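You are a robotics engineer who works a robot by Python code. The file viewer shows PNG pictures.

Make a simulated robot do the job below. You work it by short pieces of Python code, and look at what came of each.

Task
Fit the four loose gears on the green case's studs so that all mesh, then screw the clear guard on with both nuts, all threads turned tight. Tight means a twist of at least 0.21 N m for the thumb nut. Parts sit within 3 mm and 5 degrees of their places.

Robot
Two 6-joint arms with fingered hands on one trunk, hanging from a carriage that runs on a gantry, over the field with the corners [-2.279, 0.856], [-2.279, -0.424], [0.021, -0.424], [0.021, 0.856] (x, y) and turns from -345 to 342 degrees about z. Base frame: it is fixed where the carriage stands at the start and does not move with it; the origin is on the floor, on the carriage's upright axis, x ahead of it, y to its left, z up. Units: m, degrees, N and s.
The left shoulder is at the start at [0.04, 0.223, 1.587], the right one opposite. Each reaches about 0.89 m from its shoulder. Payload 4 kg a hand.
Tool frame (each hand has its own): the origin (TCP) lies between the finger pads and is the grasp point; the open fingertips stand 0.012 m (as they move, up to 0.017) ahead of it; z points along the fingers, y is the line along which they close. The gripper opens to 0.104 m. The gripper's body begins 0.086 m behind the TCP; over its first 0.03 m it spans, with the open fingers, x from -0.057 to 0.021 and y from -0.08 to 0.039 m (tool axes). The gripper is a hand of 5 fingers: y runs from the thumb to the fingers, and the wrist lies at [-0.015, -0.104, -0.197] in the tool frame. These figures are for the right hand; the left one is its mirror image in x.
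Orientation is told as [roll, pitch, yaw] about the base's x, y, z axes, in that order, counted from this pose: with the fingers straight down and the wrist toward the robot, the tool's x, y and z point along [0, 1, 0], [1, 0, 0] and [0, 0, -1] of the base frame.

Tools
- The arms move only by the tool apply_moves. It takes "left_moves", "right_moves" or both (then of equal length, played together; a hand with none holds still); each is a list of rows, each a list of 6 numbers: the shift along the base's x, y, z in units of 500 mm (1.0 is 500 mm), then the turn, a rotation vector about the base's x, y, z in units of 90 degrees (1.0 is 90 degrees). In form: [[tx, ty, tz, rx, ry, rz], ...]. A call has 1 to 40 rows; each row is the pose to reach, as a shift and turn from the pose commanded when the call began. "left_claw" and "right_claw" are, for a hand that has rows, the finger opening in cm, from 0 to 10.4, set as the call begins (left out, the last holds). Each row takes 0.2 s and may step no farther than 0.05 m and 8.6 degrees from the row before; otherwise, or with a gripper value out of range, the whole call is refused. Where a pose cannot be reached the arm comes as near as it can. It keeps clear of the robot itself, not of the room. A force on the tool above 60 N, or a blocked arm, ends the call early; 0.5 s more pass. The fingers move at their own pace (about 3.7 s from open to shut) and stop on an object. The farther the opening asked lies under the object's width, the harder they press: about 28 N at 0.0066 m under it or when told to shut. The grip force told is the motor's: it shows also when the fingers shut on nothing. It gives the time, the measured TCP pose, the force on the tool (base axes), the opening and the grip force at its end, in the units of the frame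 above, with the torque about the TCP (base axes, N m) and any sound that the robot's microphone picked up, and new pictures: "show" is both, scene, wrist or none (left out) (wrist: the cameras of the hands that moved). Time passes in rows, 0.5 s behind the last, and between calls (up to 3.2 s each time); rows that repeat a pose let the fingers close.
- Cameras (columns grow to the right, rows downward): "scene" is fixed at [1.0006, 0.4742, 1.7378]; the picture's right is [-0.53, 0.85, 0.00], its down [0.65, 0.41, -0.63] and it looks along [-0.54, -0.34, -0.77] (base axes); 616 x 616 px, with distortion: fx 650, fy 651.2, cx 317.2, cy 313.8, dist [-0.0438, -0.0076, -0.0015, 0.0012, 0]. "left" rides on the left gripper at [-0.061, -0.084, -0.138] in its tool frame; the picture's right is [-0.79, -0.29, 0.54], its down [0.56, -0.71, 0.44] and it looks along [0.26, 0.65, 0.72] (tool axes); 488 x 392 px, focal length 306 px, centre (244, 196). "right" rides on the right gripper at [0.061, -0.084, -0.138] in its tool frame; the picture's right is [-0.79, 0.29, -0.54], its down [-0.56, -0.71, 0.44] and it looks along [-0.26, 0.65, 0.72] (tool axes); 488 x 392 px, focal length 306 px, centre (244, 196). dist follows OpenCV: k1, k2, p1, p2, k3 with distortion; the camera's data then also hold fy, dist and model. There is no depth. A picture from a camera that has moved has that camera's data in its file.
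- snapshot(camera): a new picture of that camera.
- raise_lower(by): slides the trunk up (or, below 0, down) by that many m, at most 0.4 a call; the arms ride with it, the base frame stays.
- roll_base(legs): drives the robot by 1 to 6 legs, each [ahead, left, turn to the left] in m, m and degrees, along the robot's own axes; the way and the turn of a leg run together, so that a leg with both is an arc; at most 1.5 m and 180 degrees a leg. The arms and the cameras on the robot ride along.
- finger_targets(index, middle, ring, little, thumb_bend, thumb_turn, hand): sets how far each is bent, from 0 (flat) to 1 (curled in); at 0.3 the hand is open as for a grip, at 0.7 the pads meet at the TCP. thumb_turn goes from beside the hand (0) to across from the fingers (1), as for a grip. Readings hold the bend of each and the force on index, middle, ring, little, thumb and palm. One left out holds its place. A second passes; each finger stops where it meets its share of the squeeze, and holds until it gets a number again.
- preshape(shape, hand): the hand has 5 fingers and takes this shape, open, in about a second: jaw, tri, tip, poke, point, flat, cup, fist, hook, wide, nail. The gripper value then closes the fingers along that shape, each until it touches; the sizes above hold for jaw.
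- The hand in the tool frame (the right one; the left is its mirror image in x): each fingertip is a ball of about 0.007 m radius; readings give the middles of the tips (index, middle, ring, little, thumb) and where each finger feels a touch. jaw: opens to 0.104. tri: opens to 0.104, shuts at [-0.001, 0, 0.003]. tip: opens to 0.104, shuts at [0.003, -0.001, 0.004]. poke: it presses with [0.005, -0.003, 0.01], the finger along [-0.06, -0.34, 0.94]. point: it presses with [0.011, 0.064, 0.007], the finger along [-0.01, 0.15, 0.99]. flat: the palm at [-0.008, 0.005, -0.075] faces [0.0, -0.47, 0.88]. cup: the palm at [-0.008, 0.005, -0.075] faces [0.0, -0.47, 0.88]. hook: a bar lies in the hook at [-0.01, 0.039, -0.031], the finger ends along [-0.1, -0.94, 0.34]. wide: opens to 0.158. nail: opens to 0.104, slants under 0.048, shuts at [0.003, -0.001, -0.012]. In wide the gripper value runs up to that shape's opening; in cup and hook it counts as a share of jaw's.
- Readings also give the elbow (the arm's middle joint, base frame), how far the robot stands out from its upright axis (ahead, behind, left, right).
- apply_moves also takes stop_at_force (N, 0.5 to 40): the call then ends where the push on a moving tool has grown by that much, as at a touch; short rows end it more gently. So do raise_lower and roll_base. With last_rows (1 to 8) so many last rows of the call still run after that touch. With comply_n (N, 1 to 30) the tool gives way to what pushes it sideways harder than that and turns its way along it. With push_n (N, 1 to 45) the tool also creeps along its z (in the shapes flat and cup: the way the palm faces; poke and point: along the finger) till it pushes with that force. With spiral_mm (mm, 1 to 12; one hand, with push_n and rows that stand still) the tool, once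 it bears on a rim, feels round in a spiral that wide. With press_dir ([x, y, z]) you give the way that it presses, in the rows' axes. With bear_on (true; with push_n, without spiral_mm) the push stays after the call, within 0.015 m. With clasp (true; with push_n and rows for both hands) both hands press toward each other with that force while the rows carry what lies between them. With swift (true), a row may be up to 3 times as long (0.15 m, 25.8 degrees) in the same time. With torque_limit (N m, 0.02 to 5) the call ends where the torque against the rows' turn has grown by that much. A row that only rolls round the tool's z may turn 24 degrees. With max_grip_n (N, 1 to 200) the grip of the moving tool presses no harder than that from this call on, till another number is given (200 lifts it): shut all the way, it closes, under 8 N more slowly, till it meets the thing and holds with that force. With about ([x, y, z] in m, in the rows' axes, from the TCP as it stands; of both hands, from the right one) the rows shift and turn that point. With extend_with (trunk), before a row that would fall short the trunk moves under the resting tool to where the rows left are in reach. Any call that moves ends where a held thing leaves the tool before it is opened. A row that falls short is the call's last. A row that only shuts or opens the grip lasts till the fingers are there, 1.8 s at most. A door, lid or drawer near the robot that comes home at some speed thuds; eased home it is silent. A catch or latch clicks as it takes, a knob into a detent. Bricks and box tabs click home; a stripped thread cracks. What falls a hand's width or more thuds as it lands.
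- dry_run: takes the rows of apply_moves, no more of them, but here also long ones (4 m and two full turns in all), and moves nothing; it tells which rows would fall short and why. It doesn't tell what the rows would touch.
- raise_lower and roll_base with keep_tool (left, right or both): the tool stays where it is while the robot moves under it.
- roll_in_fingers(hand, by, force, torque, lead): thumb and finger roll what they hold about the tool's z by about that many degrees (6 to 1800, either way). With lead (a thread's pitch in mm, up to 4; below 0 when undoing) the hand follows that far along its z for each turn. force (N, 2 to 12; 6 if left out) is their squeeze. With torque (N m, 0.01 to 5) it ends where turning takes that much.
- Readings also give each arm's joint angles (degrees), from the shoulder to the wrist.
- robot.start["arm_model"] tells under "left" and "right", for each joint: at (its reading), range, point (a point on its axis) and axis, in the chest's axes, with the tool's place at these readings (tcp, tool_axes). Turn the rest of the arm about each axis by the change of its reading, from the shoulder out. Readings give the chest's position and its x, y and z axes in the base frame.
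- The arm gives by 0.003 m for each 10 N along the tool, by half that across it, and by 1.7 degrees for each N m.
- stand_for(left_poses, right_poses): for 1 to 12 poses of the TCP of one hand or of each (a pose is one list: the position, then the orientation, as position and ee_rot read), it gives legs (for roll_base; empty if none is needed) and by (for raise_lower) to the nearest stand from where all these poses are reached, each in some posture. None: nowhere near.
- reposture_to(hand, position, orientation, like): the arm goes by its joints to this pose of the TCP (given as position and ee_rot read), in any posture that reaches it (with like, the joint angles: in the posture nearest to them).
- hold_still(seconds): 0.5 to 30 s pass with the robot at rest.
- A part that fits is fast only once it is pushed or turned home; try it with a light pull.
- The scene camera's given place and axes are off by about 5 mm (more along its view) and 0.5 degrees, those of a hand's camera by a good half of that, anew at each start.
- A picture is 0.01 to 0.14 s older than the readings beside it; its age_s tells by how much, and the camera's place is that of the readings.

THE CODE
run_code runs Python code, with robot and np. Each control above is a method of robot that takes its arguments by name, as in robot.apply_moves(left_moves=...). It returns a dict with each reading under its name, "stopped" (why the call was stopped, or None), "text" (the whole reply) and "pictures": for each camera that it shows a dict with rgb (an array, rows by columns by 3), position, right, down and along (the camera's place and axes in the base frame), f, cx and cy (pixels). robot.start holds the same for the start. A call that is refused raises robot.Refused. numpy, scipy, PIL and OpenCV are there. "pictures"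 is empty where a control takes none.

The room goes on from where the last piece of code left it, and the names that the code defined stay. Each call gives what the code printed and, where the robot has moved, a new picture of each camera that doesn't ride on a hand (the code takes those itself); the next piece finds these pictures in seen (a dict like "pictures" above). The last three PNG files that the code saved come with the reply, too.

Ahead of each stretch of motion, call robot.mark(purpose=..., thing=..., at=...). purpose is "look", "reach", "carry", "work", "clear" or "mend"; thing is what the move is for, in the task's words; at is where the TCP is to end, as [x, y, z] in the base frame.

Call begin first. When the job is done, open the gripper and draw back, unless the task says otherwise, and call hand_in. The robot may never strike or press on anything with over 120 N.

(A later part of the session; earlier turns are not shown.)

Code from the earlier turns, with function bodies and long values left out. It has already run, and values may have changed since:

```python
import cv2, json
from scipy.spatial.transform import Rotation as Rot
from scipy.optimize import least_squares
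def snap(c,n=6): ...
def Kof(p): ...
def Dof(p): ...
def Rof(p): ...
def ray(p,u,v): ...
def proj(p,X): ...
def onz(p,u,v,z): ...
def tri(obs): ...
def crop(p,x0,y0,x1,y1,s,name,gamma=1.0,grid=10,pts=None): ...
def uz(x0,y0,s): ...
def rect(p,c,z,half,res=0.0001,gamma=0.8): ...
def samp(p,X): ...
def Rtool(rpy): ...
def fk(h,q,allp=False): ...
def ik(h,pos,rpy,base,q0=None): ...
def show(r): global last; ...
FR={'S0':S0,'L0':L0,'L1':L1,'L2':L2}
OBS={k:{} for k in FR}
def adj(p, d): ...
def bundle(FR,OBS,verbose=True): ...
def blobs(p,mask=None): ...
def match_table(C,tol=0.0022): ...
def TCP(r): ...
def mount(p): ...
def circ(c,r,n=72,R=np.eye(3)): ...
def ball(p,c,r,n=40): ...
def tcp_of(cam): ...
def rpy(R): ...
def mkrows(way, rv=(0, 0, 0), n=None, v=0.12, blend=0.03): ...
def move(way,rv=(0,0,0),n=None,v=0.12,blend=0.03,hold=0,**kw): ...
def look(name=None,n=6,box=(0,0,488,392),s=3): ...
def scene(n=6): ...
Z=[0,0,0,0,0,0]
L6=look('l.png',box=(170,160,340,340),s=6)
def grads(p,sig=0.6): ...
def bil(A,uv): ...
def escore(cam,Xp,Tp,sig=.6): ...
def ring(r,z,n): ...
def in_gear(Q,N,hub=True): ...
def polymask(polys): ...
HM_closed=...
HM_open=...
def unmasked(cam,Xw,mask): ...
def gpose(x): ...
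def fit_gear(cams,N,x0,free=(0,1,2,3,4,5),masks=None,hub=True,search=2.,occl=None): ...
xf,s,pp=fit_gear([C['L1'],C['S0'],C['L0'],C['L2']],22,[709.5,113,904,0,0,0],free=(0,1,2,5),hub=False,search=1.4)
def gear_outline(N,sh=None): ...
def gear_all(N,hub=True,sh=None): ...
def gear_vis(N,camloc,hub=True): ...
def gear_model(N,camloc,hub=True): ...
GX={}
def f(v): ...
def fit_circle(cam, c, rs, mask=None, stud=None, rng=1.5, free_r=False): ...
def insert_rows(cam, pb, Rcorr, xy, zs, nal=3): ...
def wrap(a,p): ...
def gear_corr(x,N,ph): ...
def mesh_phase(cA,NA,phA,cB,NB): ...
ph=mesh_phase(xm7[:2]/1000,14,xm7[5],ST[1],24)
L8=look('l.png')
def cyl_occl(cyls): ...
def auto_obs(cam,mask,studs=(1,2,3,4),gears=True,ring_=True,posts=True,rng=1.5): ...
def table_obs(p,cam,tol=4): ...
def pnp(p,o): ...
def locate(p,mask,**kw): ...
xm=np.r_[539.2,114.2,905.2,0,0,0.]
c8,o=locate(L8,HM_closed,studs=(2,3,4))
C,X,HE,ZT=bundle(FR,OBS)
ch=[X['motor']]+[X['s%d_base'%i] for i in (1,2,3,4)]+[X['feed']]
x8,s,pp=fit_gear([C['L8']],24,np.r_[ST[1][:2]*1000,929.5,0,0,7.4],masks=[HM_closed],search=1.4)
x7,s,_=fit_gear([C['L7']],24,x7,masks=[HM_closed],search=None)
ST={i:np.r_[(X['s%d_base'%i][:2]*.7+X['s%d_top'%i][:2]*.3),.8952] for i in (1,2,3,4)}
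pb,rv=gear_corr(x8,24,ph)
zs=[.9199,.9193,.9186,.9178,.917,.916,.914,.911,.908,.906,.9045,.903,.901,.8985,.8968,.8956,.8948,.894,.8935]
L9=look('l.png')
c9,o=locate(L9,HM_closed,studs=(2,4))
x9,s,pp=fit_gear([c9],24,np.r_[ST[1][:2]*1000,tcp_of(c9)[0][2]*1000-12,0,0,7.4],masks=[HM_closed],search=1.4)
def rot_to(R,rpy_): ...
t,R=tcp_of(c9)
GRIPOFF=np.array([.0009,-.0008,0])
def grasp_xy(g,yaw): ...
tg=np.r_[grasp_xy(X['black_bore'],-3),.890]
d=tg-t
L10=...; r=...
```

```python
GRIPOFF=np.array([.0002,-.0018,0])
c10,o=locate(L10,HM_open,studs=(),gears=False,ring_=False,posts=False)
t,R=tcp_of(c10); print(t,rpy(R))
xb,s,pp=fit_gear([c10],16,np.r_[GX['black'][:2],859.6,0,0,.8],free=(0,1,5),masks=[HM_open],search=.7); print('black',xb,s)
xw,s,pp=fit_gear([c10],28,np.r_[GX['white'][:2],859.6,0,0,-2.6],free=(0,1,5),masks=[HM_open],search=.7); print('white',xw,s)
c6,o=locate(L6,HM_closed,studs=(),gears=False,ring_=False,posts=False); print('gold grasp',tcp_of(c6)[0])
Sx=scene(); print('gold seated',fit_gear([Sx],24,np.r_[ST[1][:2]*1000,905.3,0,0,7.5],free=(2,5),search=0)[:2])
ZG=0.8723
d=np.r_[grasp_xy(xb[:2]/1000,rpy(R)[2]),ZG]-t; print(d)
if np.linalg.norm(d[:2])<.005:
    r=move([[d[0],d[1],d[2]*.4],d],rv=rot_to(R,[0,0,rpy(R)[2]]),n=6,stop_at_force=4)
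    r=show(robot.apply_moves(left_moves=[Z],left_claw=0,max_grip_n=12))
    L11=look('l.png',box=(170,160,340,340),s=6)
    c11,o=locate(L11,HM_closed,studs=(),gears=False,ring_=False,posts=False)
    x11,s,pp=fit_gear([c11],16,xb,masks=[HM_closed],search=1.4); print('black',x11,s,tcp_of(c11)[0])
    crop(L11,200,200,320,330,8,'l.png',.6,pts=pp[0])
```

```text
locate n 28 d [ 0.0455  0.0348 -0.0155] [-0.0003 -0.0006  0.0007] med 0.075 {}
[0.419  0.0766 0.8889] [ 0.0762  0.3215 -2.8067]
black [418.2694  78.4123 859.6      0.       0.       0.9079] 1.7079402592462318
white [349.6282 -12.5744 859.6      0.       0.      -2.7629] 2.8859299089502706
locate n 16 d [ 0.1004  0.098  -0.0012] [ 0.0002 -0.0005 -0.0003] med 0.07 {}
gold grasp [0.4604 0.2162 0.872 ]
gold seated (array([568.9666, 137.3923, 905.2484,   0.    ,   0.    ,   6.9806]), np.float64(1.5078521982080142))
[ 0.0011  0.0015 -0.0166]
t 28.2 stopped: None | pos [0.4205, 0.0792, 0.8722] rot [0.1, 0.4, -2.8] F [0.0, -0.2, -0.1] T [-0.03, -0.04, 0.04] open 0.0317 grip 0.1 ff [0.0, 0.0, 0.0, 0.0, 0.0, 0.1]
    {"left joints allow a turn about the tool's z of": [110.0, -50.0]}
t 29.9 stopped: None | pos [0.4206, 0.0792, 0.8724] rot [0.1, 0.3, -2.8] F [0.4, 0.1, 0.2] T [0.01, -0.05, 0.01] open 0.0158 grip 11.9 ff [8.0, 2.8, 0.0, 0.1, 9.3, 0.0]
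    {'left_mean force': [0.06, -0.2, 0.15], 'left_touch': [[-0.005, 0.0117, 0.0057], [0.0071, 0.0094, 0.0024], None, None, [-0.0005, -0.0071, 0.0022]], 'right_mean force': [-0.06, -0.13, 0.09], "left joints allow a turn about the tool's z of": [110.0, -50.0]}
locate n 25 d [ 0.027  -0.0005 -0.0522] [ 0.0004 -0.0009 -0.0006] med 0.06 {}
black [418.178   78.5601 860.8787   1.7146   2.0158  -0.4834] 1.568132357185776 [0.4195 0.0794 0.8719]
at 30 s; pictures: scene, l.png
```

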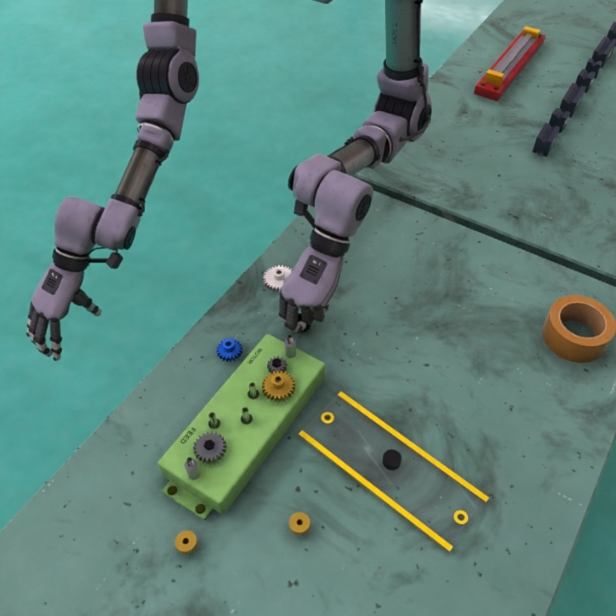

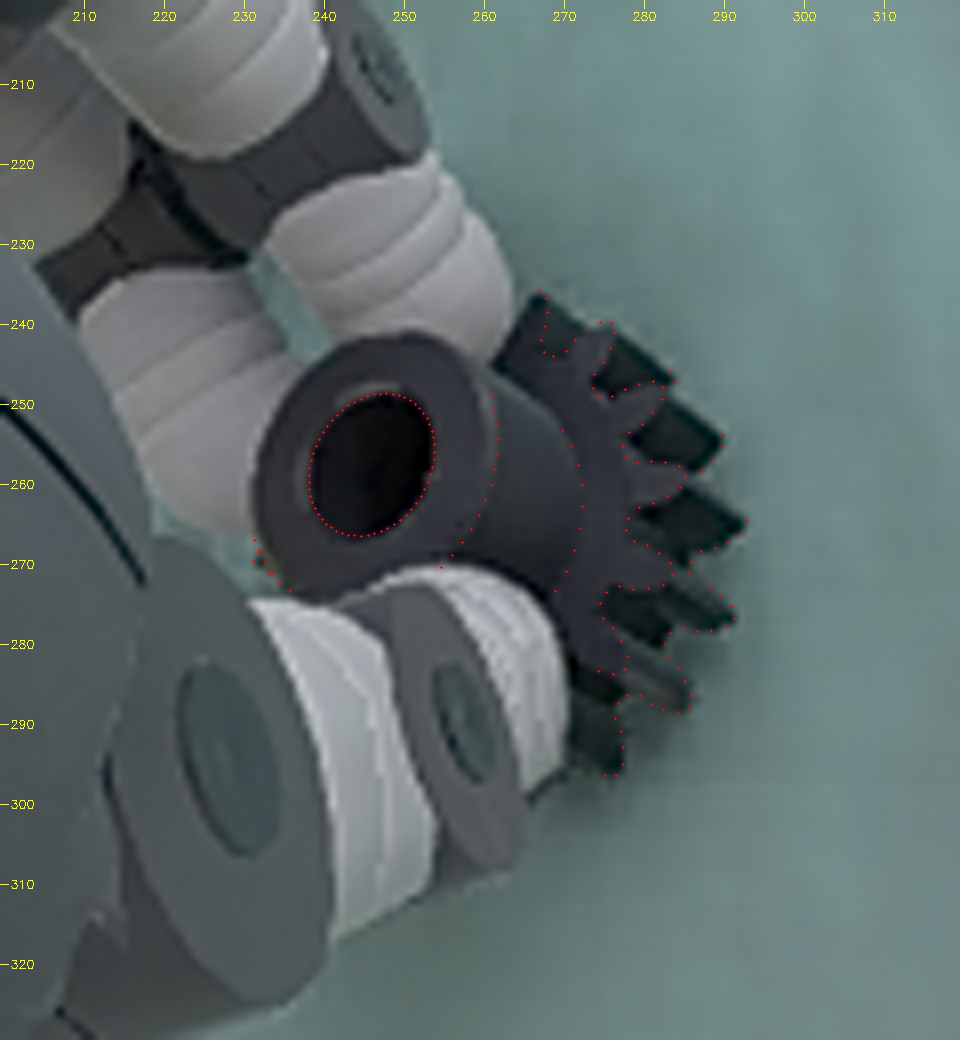

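```python
def carry(cam,pb,rv,target,ztop,blend=.045,v=.14):
    t,_=tcp_of(cam); Rm=Rot.from_rotvec(np.radians(rv)).as_matrix(); d=np.array(target)-pb+(Rm-np.eye(3))@(t-pb); h=ztop-pb[2]
    return move([[0,0,h],[d[0],d[1],h],d],rv=rv,blend=blend,v=v)
ph2=mesh_phase(ST[1],24,7.2,ST[2],16); pb,rv=gear_corr(x11,16,ph2); print(ph2,rv)
robot.mark(purpose='carry',thing='black gear',at=[.601,.111,.917])
r=carry(c11,pb,rv,np.r_[ST[2][:2],.9255],.952)
L12=look('l.png')
c12,o=locate(L12,HM_closed,studs=(4,))
x12,s,pp=fit_gear([c12],16,np.r_[ST[2][:2]*1000,935.5,0,0,ph2],masks=[HM_closed],search=1.4); print('black',x12,s,gpose(x12)[0],ST[2])
def held_occl(x,N): 
    b_=gpose(x)[0]; return cyl_occl([(b_,(N+2.5)/1000,b_[2],b_[2]+.011),(b_,.011,b_[2],b_[2]+.023)])
xg,s,pg=fit_gear([c12],24,np.r_[ST[1][:2]*1000,905.3,0,0,7.2],masks=[HM_closed],search=0,occl=held_occl(x12,16)); print('gold',xg,s,ST[1])
crop(L12,200,200,360,392,6,'s.png',.6,pts=np.vstack([pp[0],pg[0]]))
```

```text
8.472305388006419 [-1.5536 -2.1457  8.9542]
t 33.0 stopped: None | pos [0.6003, 0.1108, 0.9463] rot [-1.6, -2.3, 6.0] F [0.1, 0.5, -1.3] T [-0.02, 0.03, -0.03] open 0.015 grip 11.9 ff [7.8, 2.3, 0.1, 0.0, 9.6, 0.0]
    {'left_touch': [[-0.0055, 0.0114, 0.0042], [0.0062, 0.0092, 0.0032], None, None, [-0.0013, -0.0065, 0.003]], "left joints allow a turn about the tool's z of": [100.0, -130.0]}
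locate n 26 d [-0.0187  0.0496  0.033 ] [-0.0015 -0.0008  0.0002] med 0.07 {'s4_base': 0.14, 'feed': 0.06}
black [600.3074 109.8328 935.0363   0.0155  -0.2564   9.8431] 1.65874513599566 [0.6004 0.1098 0.925 ] [0.5991 0.1105 0.8952]
gold [568.999  136.7656 906.5193  -0.3252  -0.1376   7.0776] 1.4644838151119892 [0.569  0.1374 0.8952]
at 33 s; pictures: scene, l.png, s.png
```

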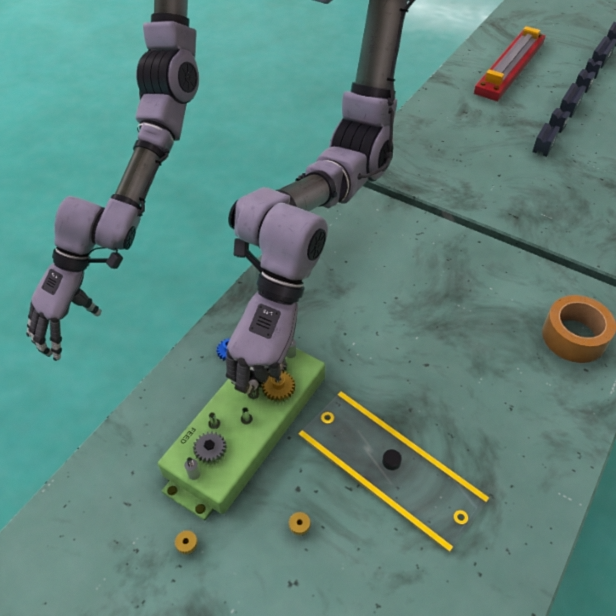

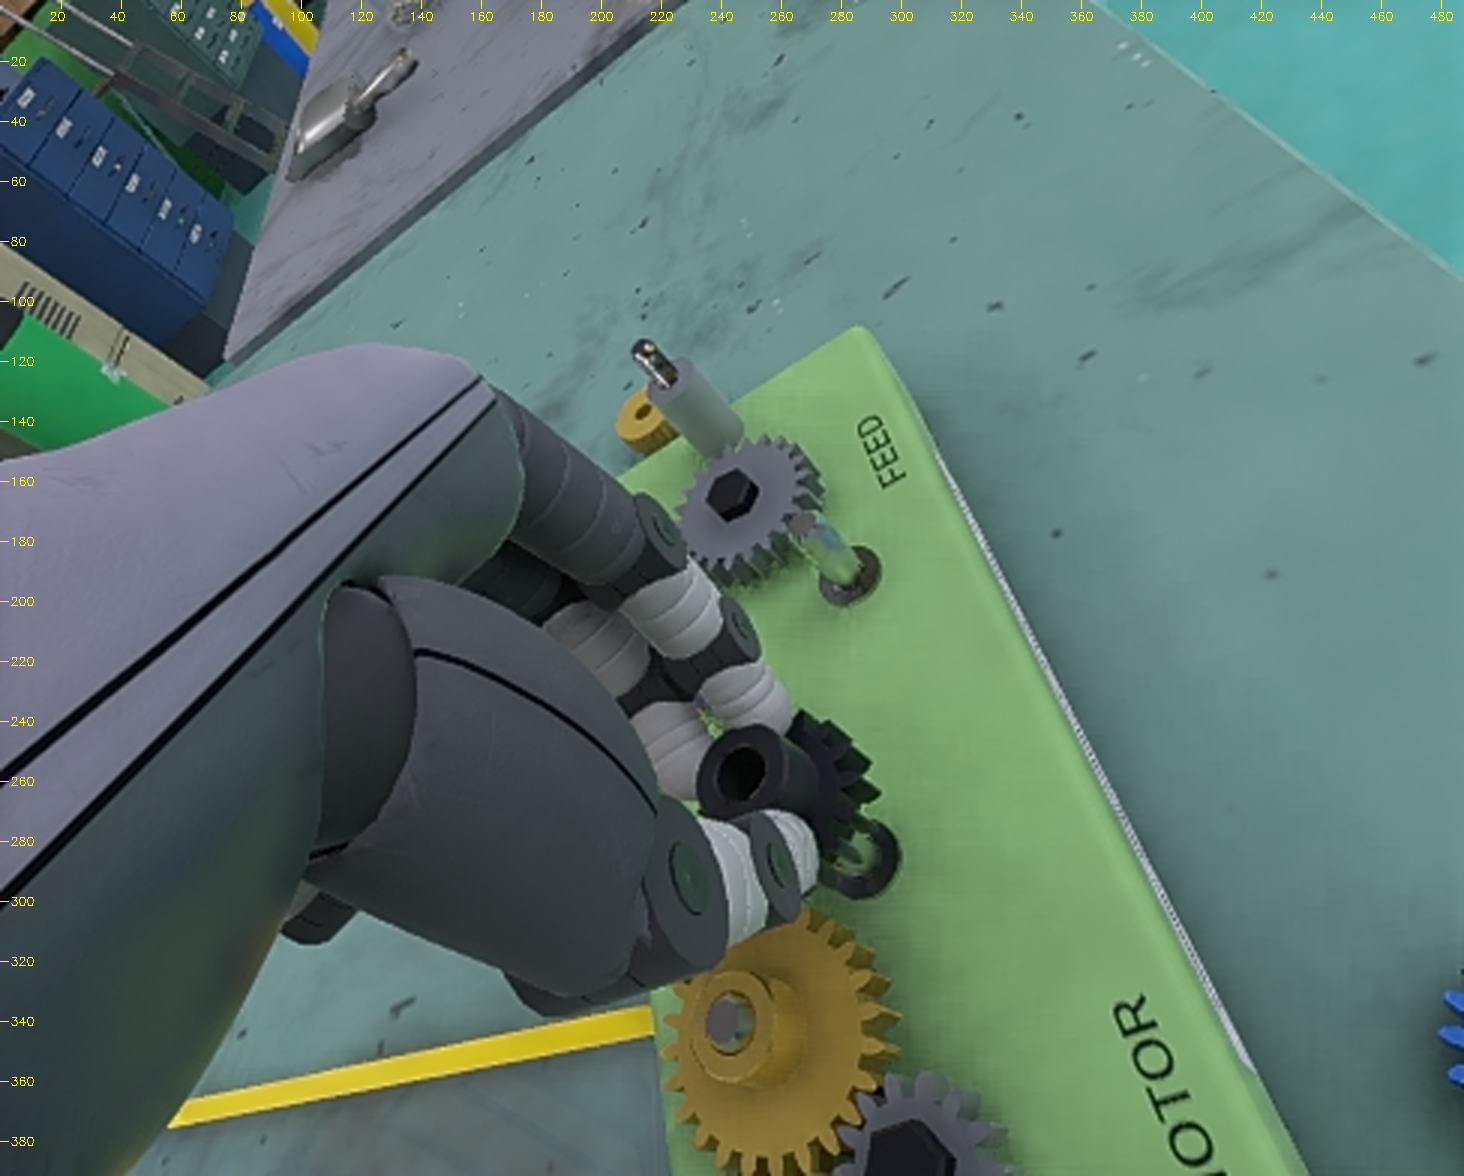

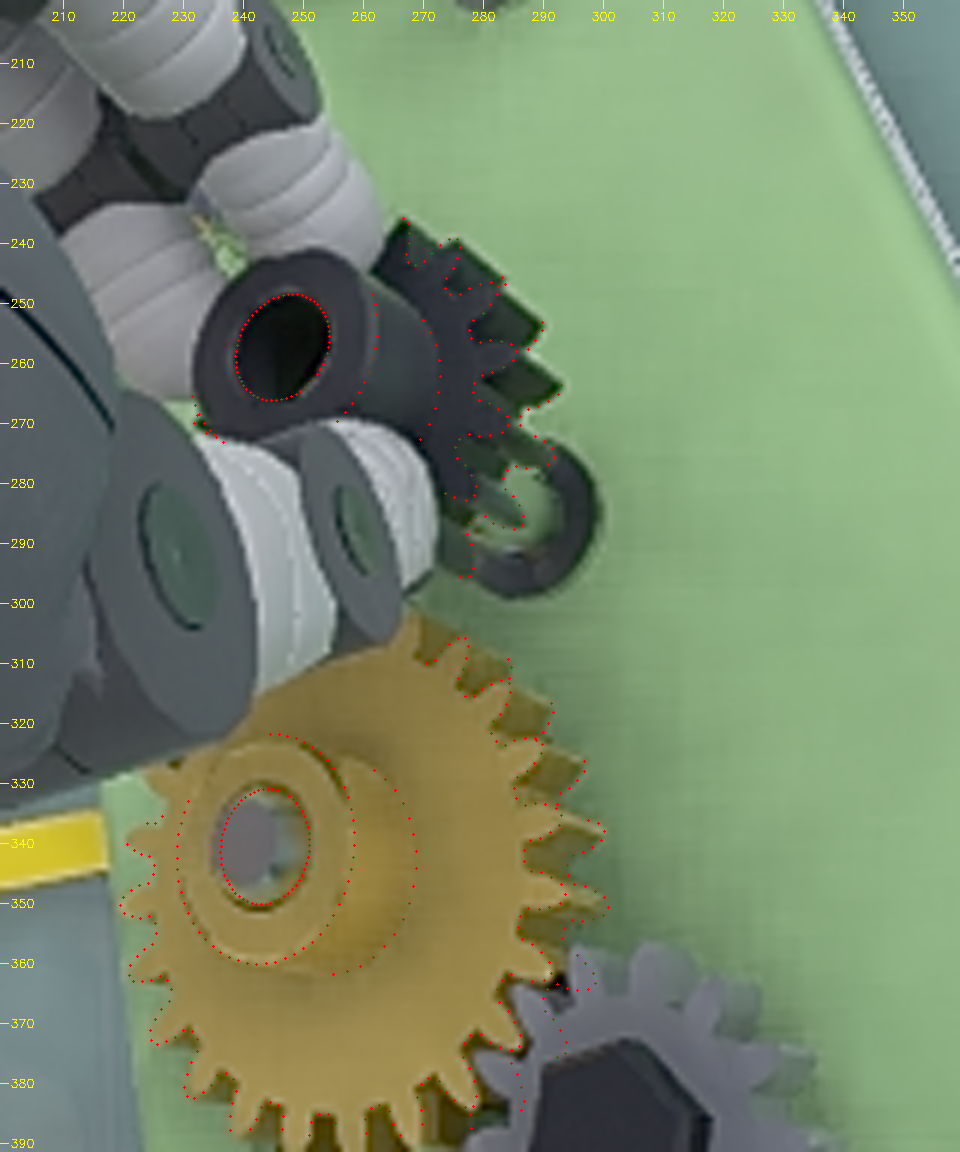

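```python
def with_held(cam,x,N,mask=HM_closed):
    t_,R_=gpose(x); pts=np.vstack([proj(cam,circ([0,0,z],(N+2)/1000)@R_.T+t_) for z in (0,.01)])
    m=np.zeros((392,488),np.uint8); cv2.fillConvexPoly(m,cv2.convexHull(pts.round().astype(np.int32)),1); return mask|(m>0)
m=with_held(c12,x12,16)
r_=fit_circle(c12,X['s2_base'],[.009],m,stud=(.0055,.026)); print(r_)
if r_: o['s2_base']=tuple(r_[0])
y,s,_=fit_gear([c12],24,np.r_[ST[1][:2]*1000,905.3,0,0,7.1],free=(0,1,5),masks=[m],search=None); print(y)
X['g1']=np.r_[ST[1][:2],.9053]; o['g1']=tuple(proj(c12,y[:3]/1000)[0])
c12,d,e=pnp(L12,o); print(d,{k:v for k,v in e.items() if k[:2]!='t_'})
x12,s,pp=fit_gear([c12],16,x12,masks=[HM_closed],search=None); print('black',x12,s,gpose(x12)[0],ST[2])
pb,rv=gear_corr(x12,16,ph2); pb=pb+[.0002,.0001,-.0003]
ZS=[.924,.923,.922,.921,.9202,.9194,.9186,.9178,.9168,.9155,.913,.910,.9075,.9058,.9043,.902,.899,.897,.8957,.8948,.8942]
if np.linalg.norm(pb[:2]-ST[2][:2])<.003:
    r=show(robot.apply_moves(left_moves=insert_rows(c12,pb,rv,ST[2][:2],ZS,nal=2),stop_at_force=6))
    L13=look('l.png')
    c13,o=locate(L13,HM_closed,studs=(4,))
    x13,s,pp=fit_gear([c13],16,np.r_[ST[2][:2]*1000,tcp_of(c13)[0][2]*1000-11.5,0,0,ph2],masks=[HM_closed],search=1.4); print('black',x13,s,gpose(x13)[0])
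```

```text
(array([286.5024, 285.4713]), np.float64(2.393942843910194), array([-0.084 , -0.0128]))
[569.2497 137.378  905.3      0.       0.       7.2418]
[-0.0002  0.0008  0.0004 -0.0015 -0.0007  0.0002] {'s4_base': 0.12, 'feed': 0.09, 's2_base': 0.09, 'g1': 0.42}
black [600.2595 109.8261 935.016    0.0117  -0.2677   9.8508] 1.658746711534043 [0.6003 0.1098 0.925 ] [0.5991 0.1105 0.8952]
t 37.5 stopped: None | pos [0.599, 0.1113, 0.9173] rot [-1.6, -2.2, 4.7] F [0.2, -1.3, 0.3] T [-0.01, 0.0, -0.02] open 0.0149 grip 11.6 ff [7.5, 2.2, 0.0, 0.0, 9.0, 0.0]
    {'left_touch': [[-0.0047, 0.0108, 0.0041], [0.006, 0.0086, 0.0032], None, None, [-0.0009, -0.0068, 0.003]], "left joints allow a turn about the tool's z of": [100.0, -120.0]}
locate n 25 d [ 0.0441  0.0336 -0.0596] [-0.0002  0.0006  0.0004] med 0.07 {'s4_base': 0.45, 'feed': 0.08}
black [599.3506 110.6724 905.0268  -0.5202  -0.7664   8.8298] 1.392384660446486 [0.5995 0.1106 0.895 ]
at 37 s; pictures: scene, l.png
```

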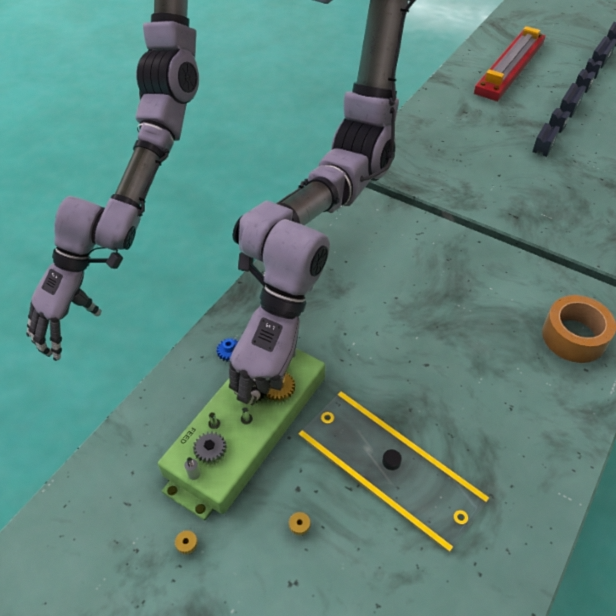

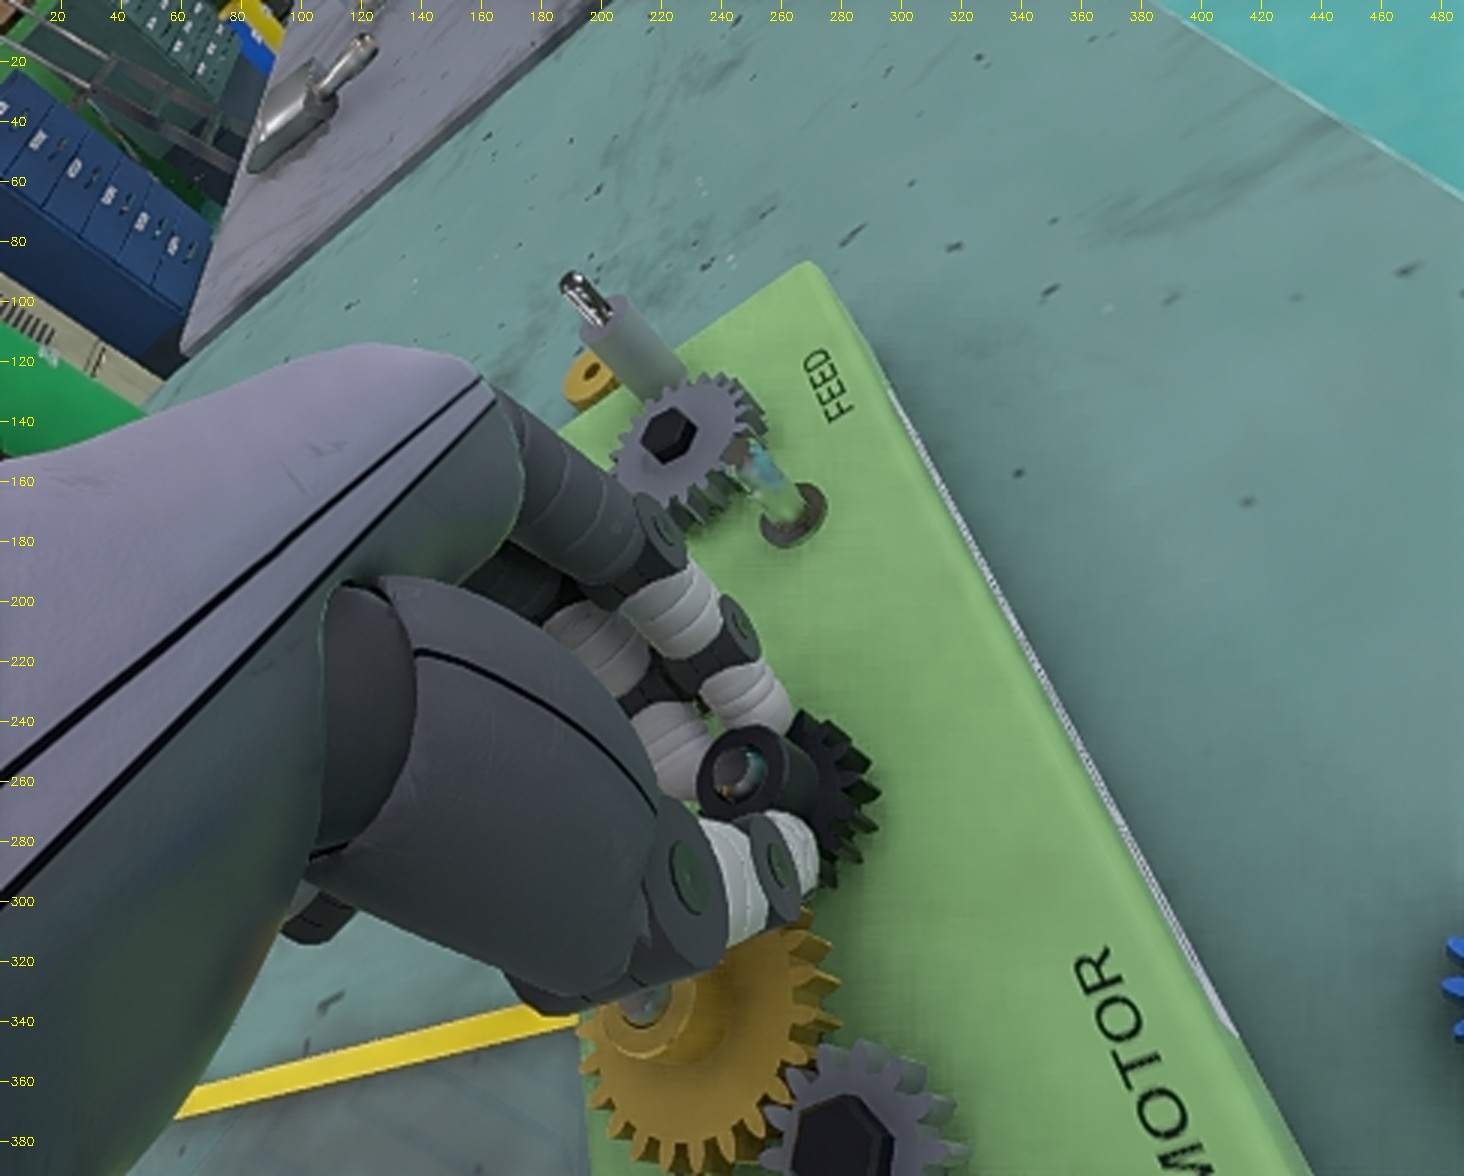

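```python
t,R=tcp_of(c13); print(t,rpy(R),last['chest position'])
ph3=mesh_phase(ST[2],16,8.6,ST[3],28); ph4f=mesh_phase(X['feed'],22,xf[5],ST[4],20); ph3f=mesh_phase(ST[4],20,ph4f,ST[3],28); print(ph3,ph4f,ph3f)
base=(0,-.2045,-.15,1.377)
for yaw in (-13,-26,-39):
    for z in (.872,.93,.96): print(yaw,z,*ik('left',[.351,-.013,z],[0,0,yaw],base))
tg=np.r_[grasp_xy(xw[:2]/1000,-26),.890]; d=tg-t
rows=mkrows([[0,0,.052],[d[0]*.8,d[1]*.8,.045],d],rv=rot_to(R,[0,0,-26]),blend=.05,v=.15)
print(robot.dry_run(left_moves=rows)['text'])
```

```text
[0.5995 0.1119 0.9175] [-1.6951 -2.0896  4.8263] [-0.0004, -0.2049, 1.3769]
-2.511172982238106 4.05445922883473 -0.8674931861598498
-13 0.872 [-21. -15.   0. 122.  -1. -66. -23.] 0.0 [-0.049 -0.071  1.055]
-13 0.93 [-18. -19.   0. 131.  -4. -78. -25.] 0.0 [-0.032 -0.093  1.058]
-13 0.96 [-16. -21.   0. 136.  -5. -84. -26.] 0.0 [-0.018 -0.106  1.06 ]
-26 0.872 [-19.  -9.   0. 123.  10. -72. -32.] 0.0 [-0.043 -0.034  1.046]
-26 0.93 [-17. -11.   0. 132.   8. -83. -31.] 0.0 [-0.028 -0.048  1.045]
-26 0.96 [-14. -13.   0. 136.   7. -89. -31.] 0.0 [-0.014 -0.057  1.044]
-39 0.872 [-17.  -3.   0. 123.  21. -77. -40.] 0.0 [-0.031  0.     1.04 ]
-39 0.93 [-15.  -4.   0. 132.  19. -88. -37.] 0.0 [-0.018 -0.005  1.037]
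-39 0.96 [-13.  -5.   0. 136.  19. -94. -35.] 0.0 [-0.006 -0.008  1.036]
every row is in reach
left fingertips at the last pose, as now bent (base frame): [[0.362, -0.027, 0.884], [0.367, -0.01, 0.885], [0.358, 0.013, 0.954], [0.364, 0.028, 0.959], [0.339, -0.008, 0.886]]
at 37 s; pictures: scene
```

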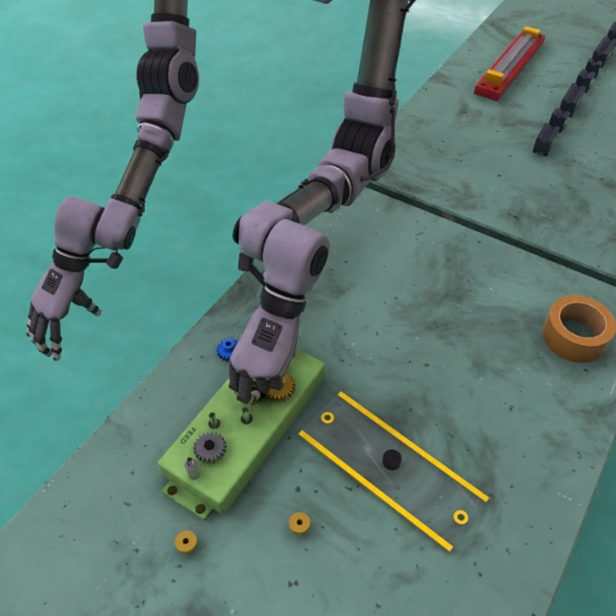

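```python
robot.mark(purpose='clear',thing='black gear',at=[float(t[0]),float(t[1]),float(t[2])])
r=show(robot.apply_moves(left_moves=[[0,0,.0004/.5,0,0,0],[0,0,.0007/.5,0,0,0],[0,0,.001/.5,0,0,0]],left_claw=3.2))
tg=np.r_[grasp_xy(xw[:2]/1000,-18),.890]; d=tg-t
robot.mark(purpose='reach',thing='white gear',at=[float(tg[0]),float(tg[1]),.872])
if r['left_opening']>.021:
    r=move([[0,0,.052],[d[0]*.85,d[1]*.85,.04],d],rv=rot_to(R,[0,0,-18]),blend=.05,v=.16)
    L14=look('l.png')
    c14,o=locate(L14,HM_open,studs=(),gears=False,ring_=False,posts=False)
    t,R=tcp_of(c14); print(t,rpy(R))
    xw2,s,pp=fit_gear([c14],28,xw,free=(0,1,5),masks=[HM_open],search=1.4); print('white',xw2,s)
    print(fit_gear([c14],28,xw2,masks=[HM_open],search=None)[:2])
    Sx=scene()
    for i,N,p_ in ((1,24,7.2),(2,16,8.6)): print(fit_gear([Sx],N,np.r_[ST[i][:2]*1000,905.3,0,0,p_],free=(2,5),search=0)[:2])
    crop(Sx,190,330,320,470,7,'s.png',.7)
```

```text
t 39.6 stopped: None | pos [0.5986, 0.1105, 0.9175] rot [-1.6, -2.2, 4.7] F [-3.7, -1.4, 2.2] T [-0.02, -0.12, 0.01] open 0.0333 grip 0.1 ff [0.0, 5.0, 0.0, 0.1, 0.6, 0.0]
    {'left_touch': [None, [0.0108, 0.0413, -0.0019], None, None, [0.0064, -0.0289, 0.0105]], "left joints allow a turn about the tool's z of": [90.0, -120.0]}
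t 42.1 stopped: None | pos [0.3878, 0.0042, 0.9438] rot [-0.4, -0.3, -13.4] F [1.0, 0.4, -0.4] T [0.03, 0.05, -0.02] open 0.0325 grip 0.1 ff [0.0, 0.0, 0.1, 0.1, 0.0, 0.1]
    {'left hand out of reach, approached as far as the arm can': "row 10 (row 10: the arm would meet the robot's body; short by 0.022 m and 1.0 degrees)", "left joints allow a turn about the tool's z of": [80.0, 0.0]}
locate n 9 d [ 0.0231 -0.0322 -0.0667] [ 0.0012  0.0002 -0.0006] med 0.08 {}
[0.3887 0.0041 0.9442] [ -0.3287  -0.3636 -13.3843]
white [349.7958 -12.6176 859.6      0.       0.      -2.7289] 2.661700585403623
(array([349.5136, -12.7226, 860.7321,   0.0429,   0.3148,  -2.6975]), np.float64(2.694518964545645))
(array([568.9666, 137.3923, 905.3793,   0.    ,   0.    ,   6.8707]), np.float64(1.5235926909785915))
(array([599.0685, 110.4865, 905.8105,   0.    ,   0.    ,   5.9273]), np.float64(1.3423044167792126))
at 42 s; pictures: scene, l.png, s.png
```

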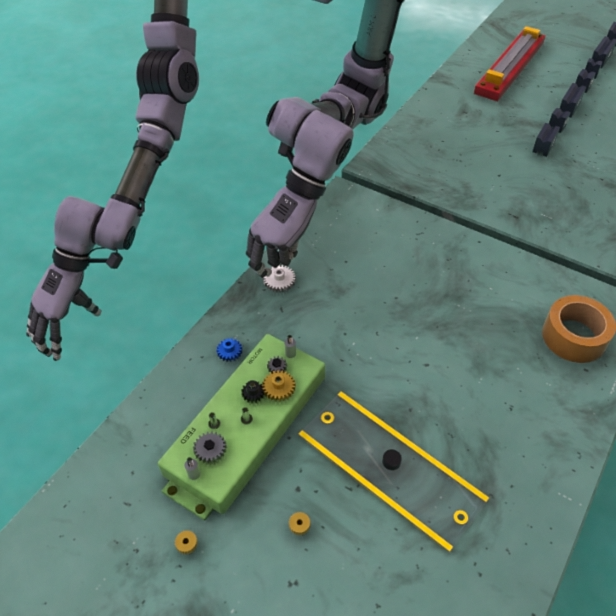

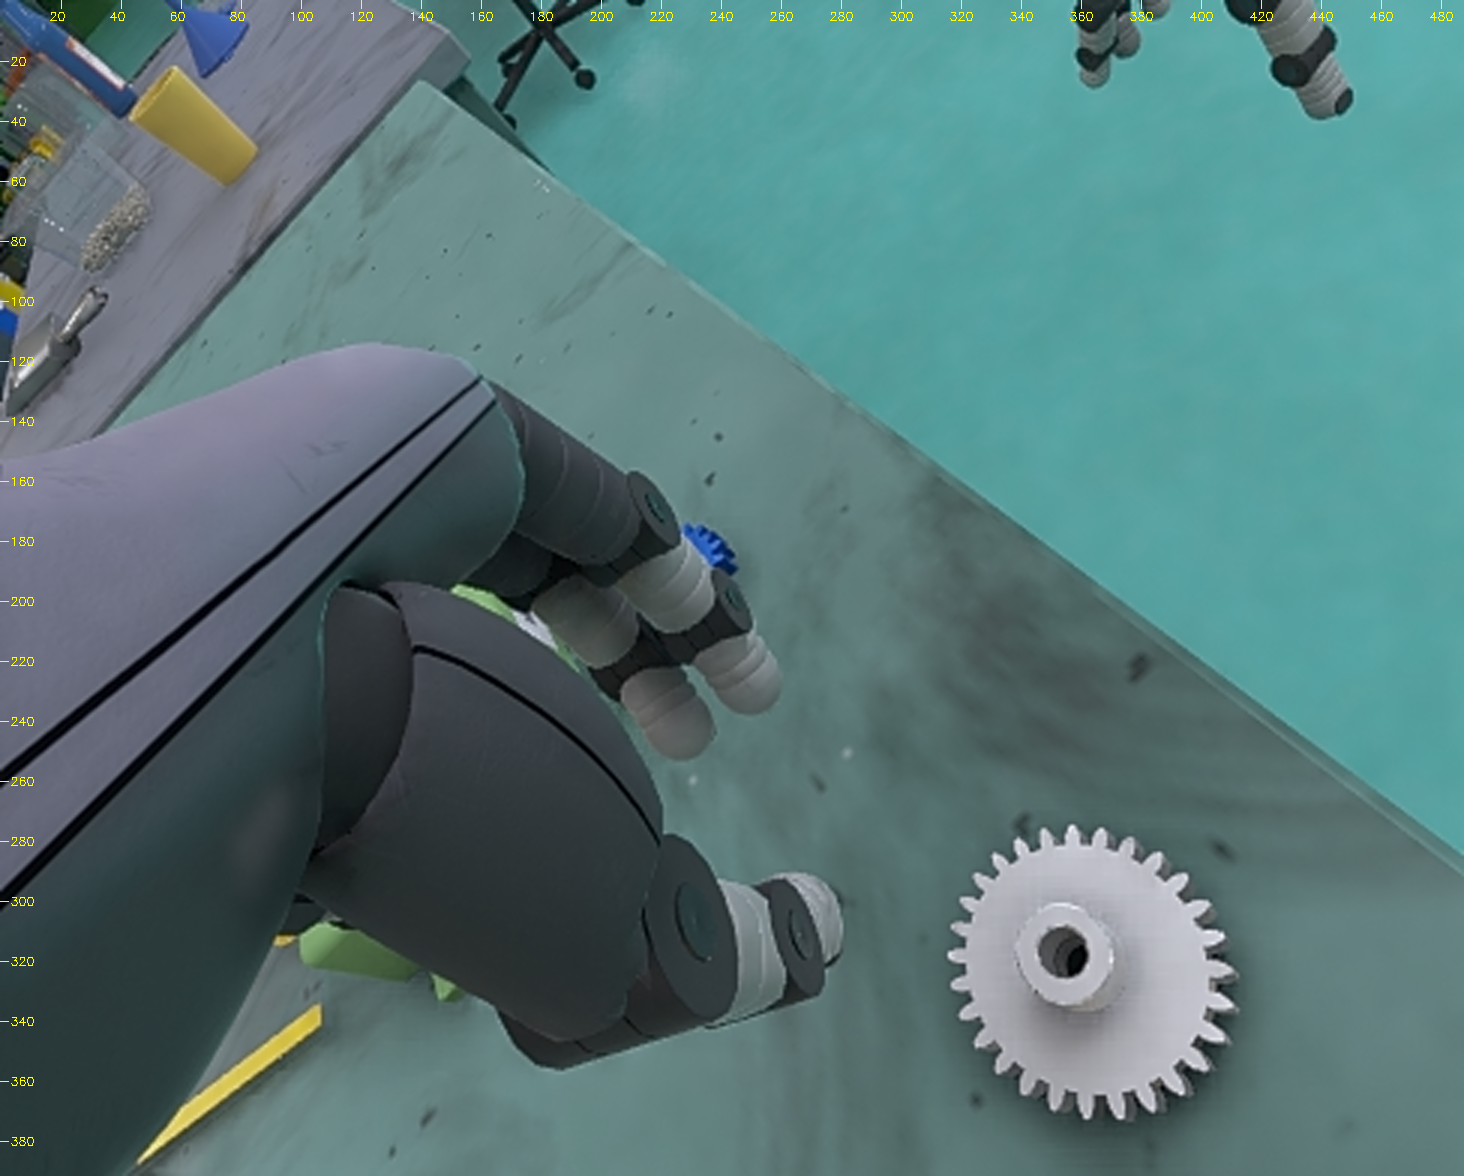

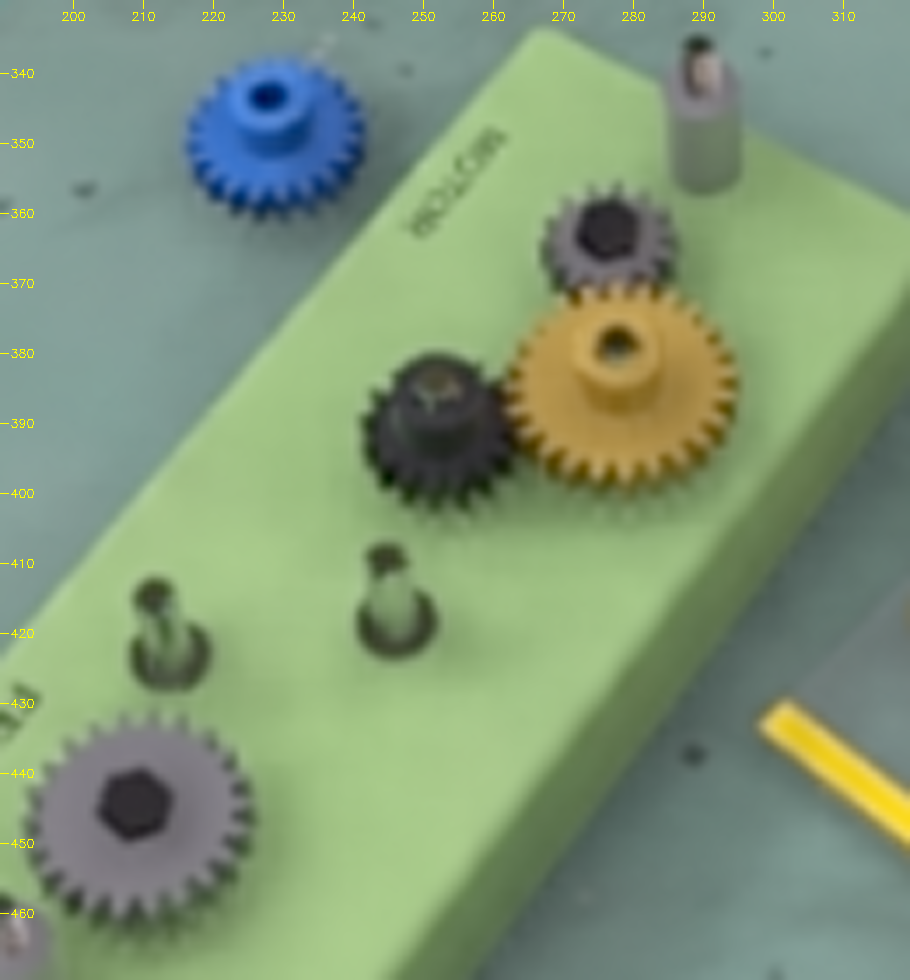

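```python
print(last['text'])
dr=robot.dry_run(left_moves=[Z]); print(dr['text'])
print([ (t+R@np.array(f_)).round(4) for f_ in last['left_fingertips']])
tg=np.r_[grasp_xy(xw2[:2]/1000,-28),.890]; d=tg-t
print(robot.dry_run(left_moves=mkrows([d],rv=rot_to(R,[0,0,-28]),n=6))['text'])
```

```text
time: 42.1
left_position: [0.3878, 0.0042, 0.9438]
left_ee_rot: [-0.4, -0.3, -13.4]
left_ft_force: [1.0, 0.4, -0.4]
left_ft_torque: [0.03, 0.05, -0.02]
left_opening: 0.0325
left_grip_force: 0.1
left_shape: tri
left_bend: [0.58, 0.58, 0.95, 0.96, 0.57, 1.0]
left_finger forces: [0.0, 0.0, 0.1, 0.1, 0.0, 0.1]
left_fingertips: [[-0.0087, 0.0231, 0.004], [0.0101, 0.0238, 0.004], [0.0263, -0.0068, -0.0559], [0.0414, -0.01, -0.0615], [-0.0003, -0.024, 0.0025]]
left_joint angles: [-11.2, -11.5, 0.0, 128.9, 0.5, -81.7, -19.0]
left_elbow: [0.0051, -0.0471, 1.0396]
left hand out of reach, approached as far as the arm can: row 10 (row 10: the arm would meet the robot's body; short by 0.022 m and 1.0 degrees)
right_position: [0.6136, -0.3126, 0.7705]
right_ee_rot: [0.0, -0.1, -0.1]
right_ft_force: [-0.1, -0.2, -0.1]
right_ft_torque: [-0.04, 0.05, 0.0]
right_opening: 0.1038
right_grip_force: 0.0
right_shape: jaw
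right_bend: [0.3, 0.3, 0.3, 0.3, 0.3, 0.98]
right_finger forces: [0.0, 0.0, 0.1, 0.0, 0.0, 0.0]
right_fingertips: [[0.0107, 0.058, 0.0027], [-0.0092, 0.0595, 0.0041], [-0.0313, 0.059, 0.0005], [-0.0548, 0.0553, -0.0183], [-0.0001, -0.059, 0.0016]]
right_joint angles: [28.2, -15.1, 0.0, 37.9, -28.8, -32.1, 22.6]
right_elbow: [0.2226, -0.3367, 1.0972]
left joints allow a turn about the tool's z of: [80.0, 0.0]
trunk travel left (down, up): [-0.55, 0.25]
robot x, y, heading: [0.002, -0.2034, -0.3]
stands out: [0.69, 0.094, 0.293, 0.291]
chest position: [-0.0005, -0.203, 1.377]
chest axes: [[1.0, -0.003, 0.0002], [0.003, 1.0, 0.0002], [-0.0002, -0.0002, 1.0]]
every row is in reach
left fingertips at the last pose, as now bent (base frame): [[0.409, -0.007, 0.938], [0.413, 0.011, 0.938], [0.387, 0.034, 0.998], [0.388, 0.05, 1.004], [0.365, 0.012, 0.939]]
[array([ 0.4091, -0.0097,  0.9404]), array([0.4142, 0.0084, 0.9403]), array([0.3879, 0.0317, 0.9999]), array([0.3882, 0.0472, 1.0054]), array([0.3652, 0.0094, 0.9416])]
every row is in reach
left fingertips at the last pose, as now bent (base frame): [[0.367, -0.029, 0.884], [0.376, -0.014, 0.884], [0.357, 0.015, 0.944], [0.362, 0.03, 0.95], [0.33, 0.0, 0.885]]
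at 42 s; pictures: scene
```

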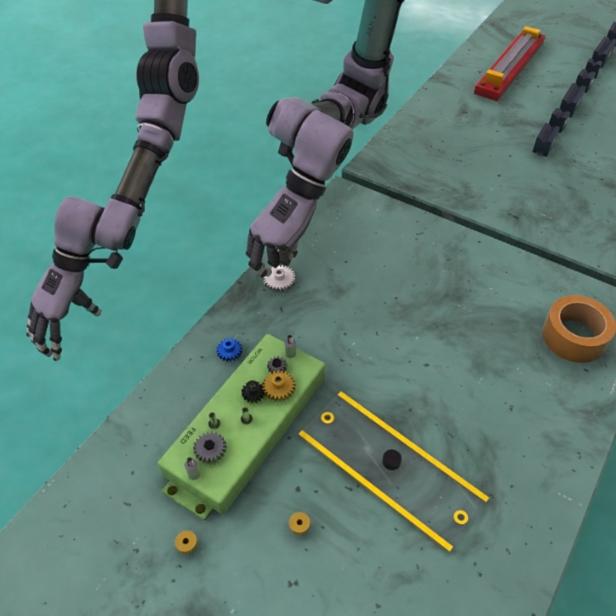

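```python
def move(way,rv=(0,0,0),n=None,v=0.12,blend=0.03,hold=0,**kw):
    rows=mkrows(way,rv,n,v,blend); rows+= [rows[-1]]*hold
    tx=robot.dry_run(left_moves=rows)['text']
    if not tx.startswith('every row is in reach'): raise RuntimeError('dry run: '+tx)
    return show(robot.apply_moves(left_moves=rows,**kw))
r=move([d],rv=rot_to(R,[0,0,-28]),n=6)
L15=look()
c15,o=locate(L15,HM_open,studs=(),gears=False,ring_=False,posts=False)
t,R=tcp_of(c15); print(t,rpy(R))
xw3,s,pp=fit_gear([c15],28,xw2,free=(0,1,5),masks=[HM_open],search=1.4); print('white',xw3,s)
crop(L15,0,0,488,392,2,'s.png',.8,pts=pp[0],grid=0)
d=np.r_[grasp_xy(xw3[:2]/1000,rpy(R)[2]),ZG+.0003]-t; print(d)
if np.linalg.norm(d[:2])<.005 and s>2:
    r=move([[d[0],d[1],d[2]*.4],d],rv=rot_to(R,[0,0,rpy(R)[2]]),n=6,stop_at_force=4)
    r=show(robot.apply_moves(left_moves=[Z],left_claw=0,max_grip_n=12))
    L16=look()
    c16,o=locate(L16,HM_closed,studs=(),gears=False,ring_=False,posts=False)
    x16,s,pp=fit_gear([c16],28,xw3,masks=[HM_closed],search=1.4); print('white',x16,s,tcp_of(c16)[0])
    crop(L16,200,200,330,340,7,'l.png',1,pts=pp[0])
```

```text
t 43.6 stopped: None | pos [0.35, -0.0127, 0.8884] rot [0.2, 0.2, -28.5] F [0.5, 0.2, 0.3] T [-0.02, 0.01, 0.0] open 0.0325 grip 0.1 ff [0.0, 0.0, 0.0, 0.1, 0.0, 0.0]
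    {"left joints allow a turn about the tool's z of": [70.0, 0.0]}
locate n 2 d [ 0.0824  0.0428 -0.0243] [ 0.0004 -0.0015  0.0012] med 0.05500000000000001 {}
[ 0.3505 -0.0129  0.8876] [  0.0665   0.1056 -28.4697]
white [350.1092 -12.1514 859.6      0.       0.      -2.7183] 2.286254535418306
[ 0.0011 -0.0003 -0.015 ]
t 45.2 stopped: None | pos [0.3513, -0.0133, 0.8725] rot [0.1, 0.2, -28.5] F [0.3, -0.5, 0.4] T [0.01, 0.01, -0.01] open 0.0325 grip 0.1 ff [0.1, 0.0, 0.1, 0.0, 0.0, 0.0]
    {"left joints allow a turn about the tool's z of": [80.0, 0.0]}
t 46.9 stopped: None | pos [0.3511, -0.0131, 0.8728] rot [0.1, 0.2, -28.5] F [0.3, 0.1, 0.1] T [0.01, -0.02, 0.03] open 0.0141 grip 9.7 ff [4.3, 3.7, 0.1, 0.0, 7.1, 0.0]
    {'left_mean force': [0.02, -0.11, 0.2], 'left_touch': [[-0.0041, 0.009, 0.004], [0.0072, 0.008, 0.0034], None, None, [-0.0015, -0.0088, 0.0028]], 'right_mean force': [-0.11, 0.01, -0.03], "left joints allow a turn about the tool's z of": [80.0, 0.0]}
no features
white [348.459  -10.9043 860.6786   0.9497   0.2797   1.5516] 2.2944406262882766 [ 0.3511 -0.0128  0.8726]
at 47 s; pictures: scene, s.png, l.png
```

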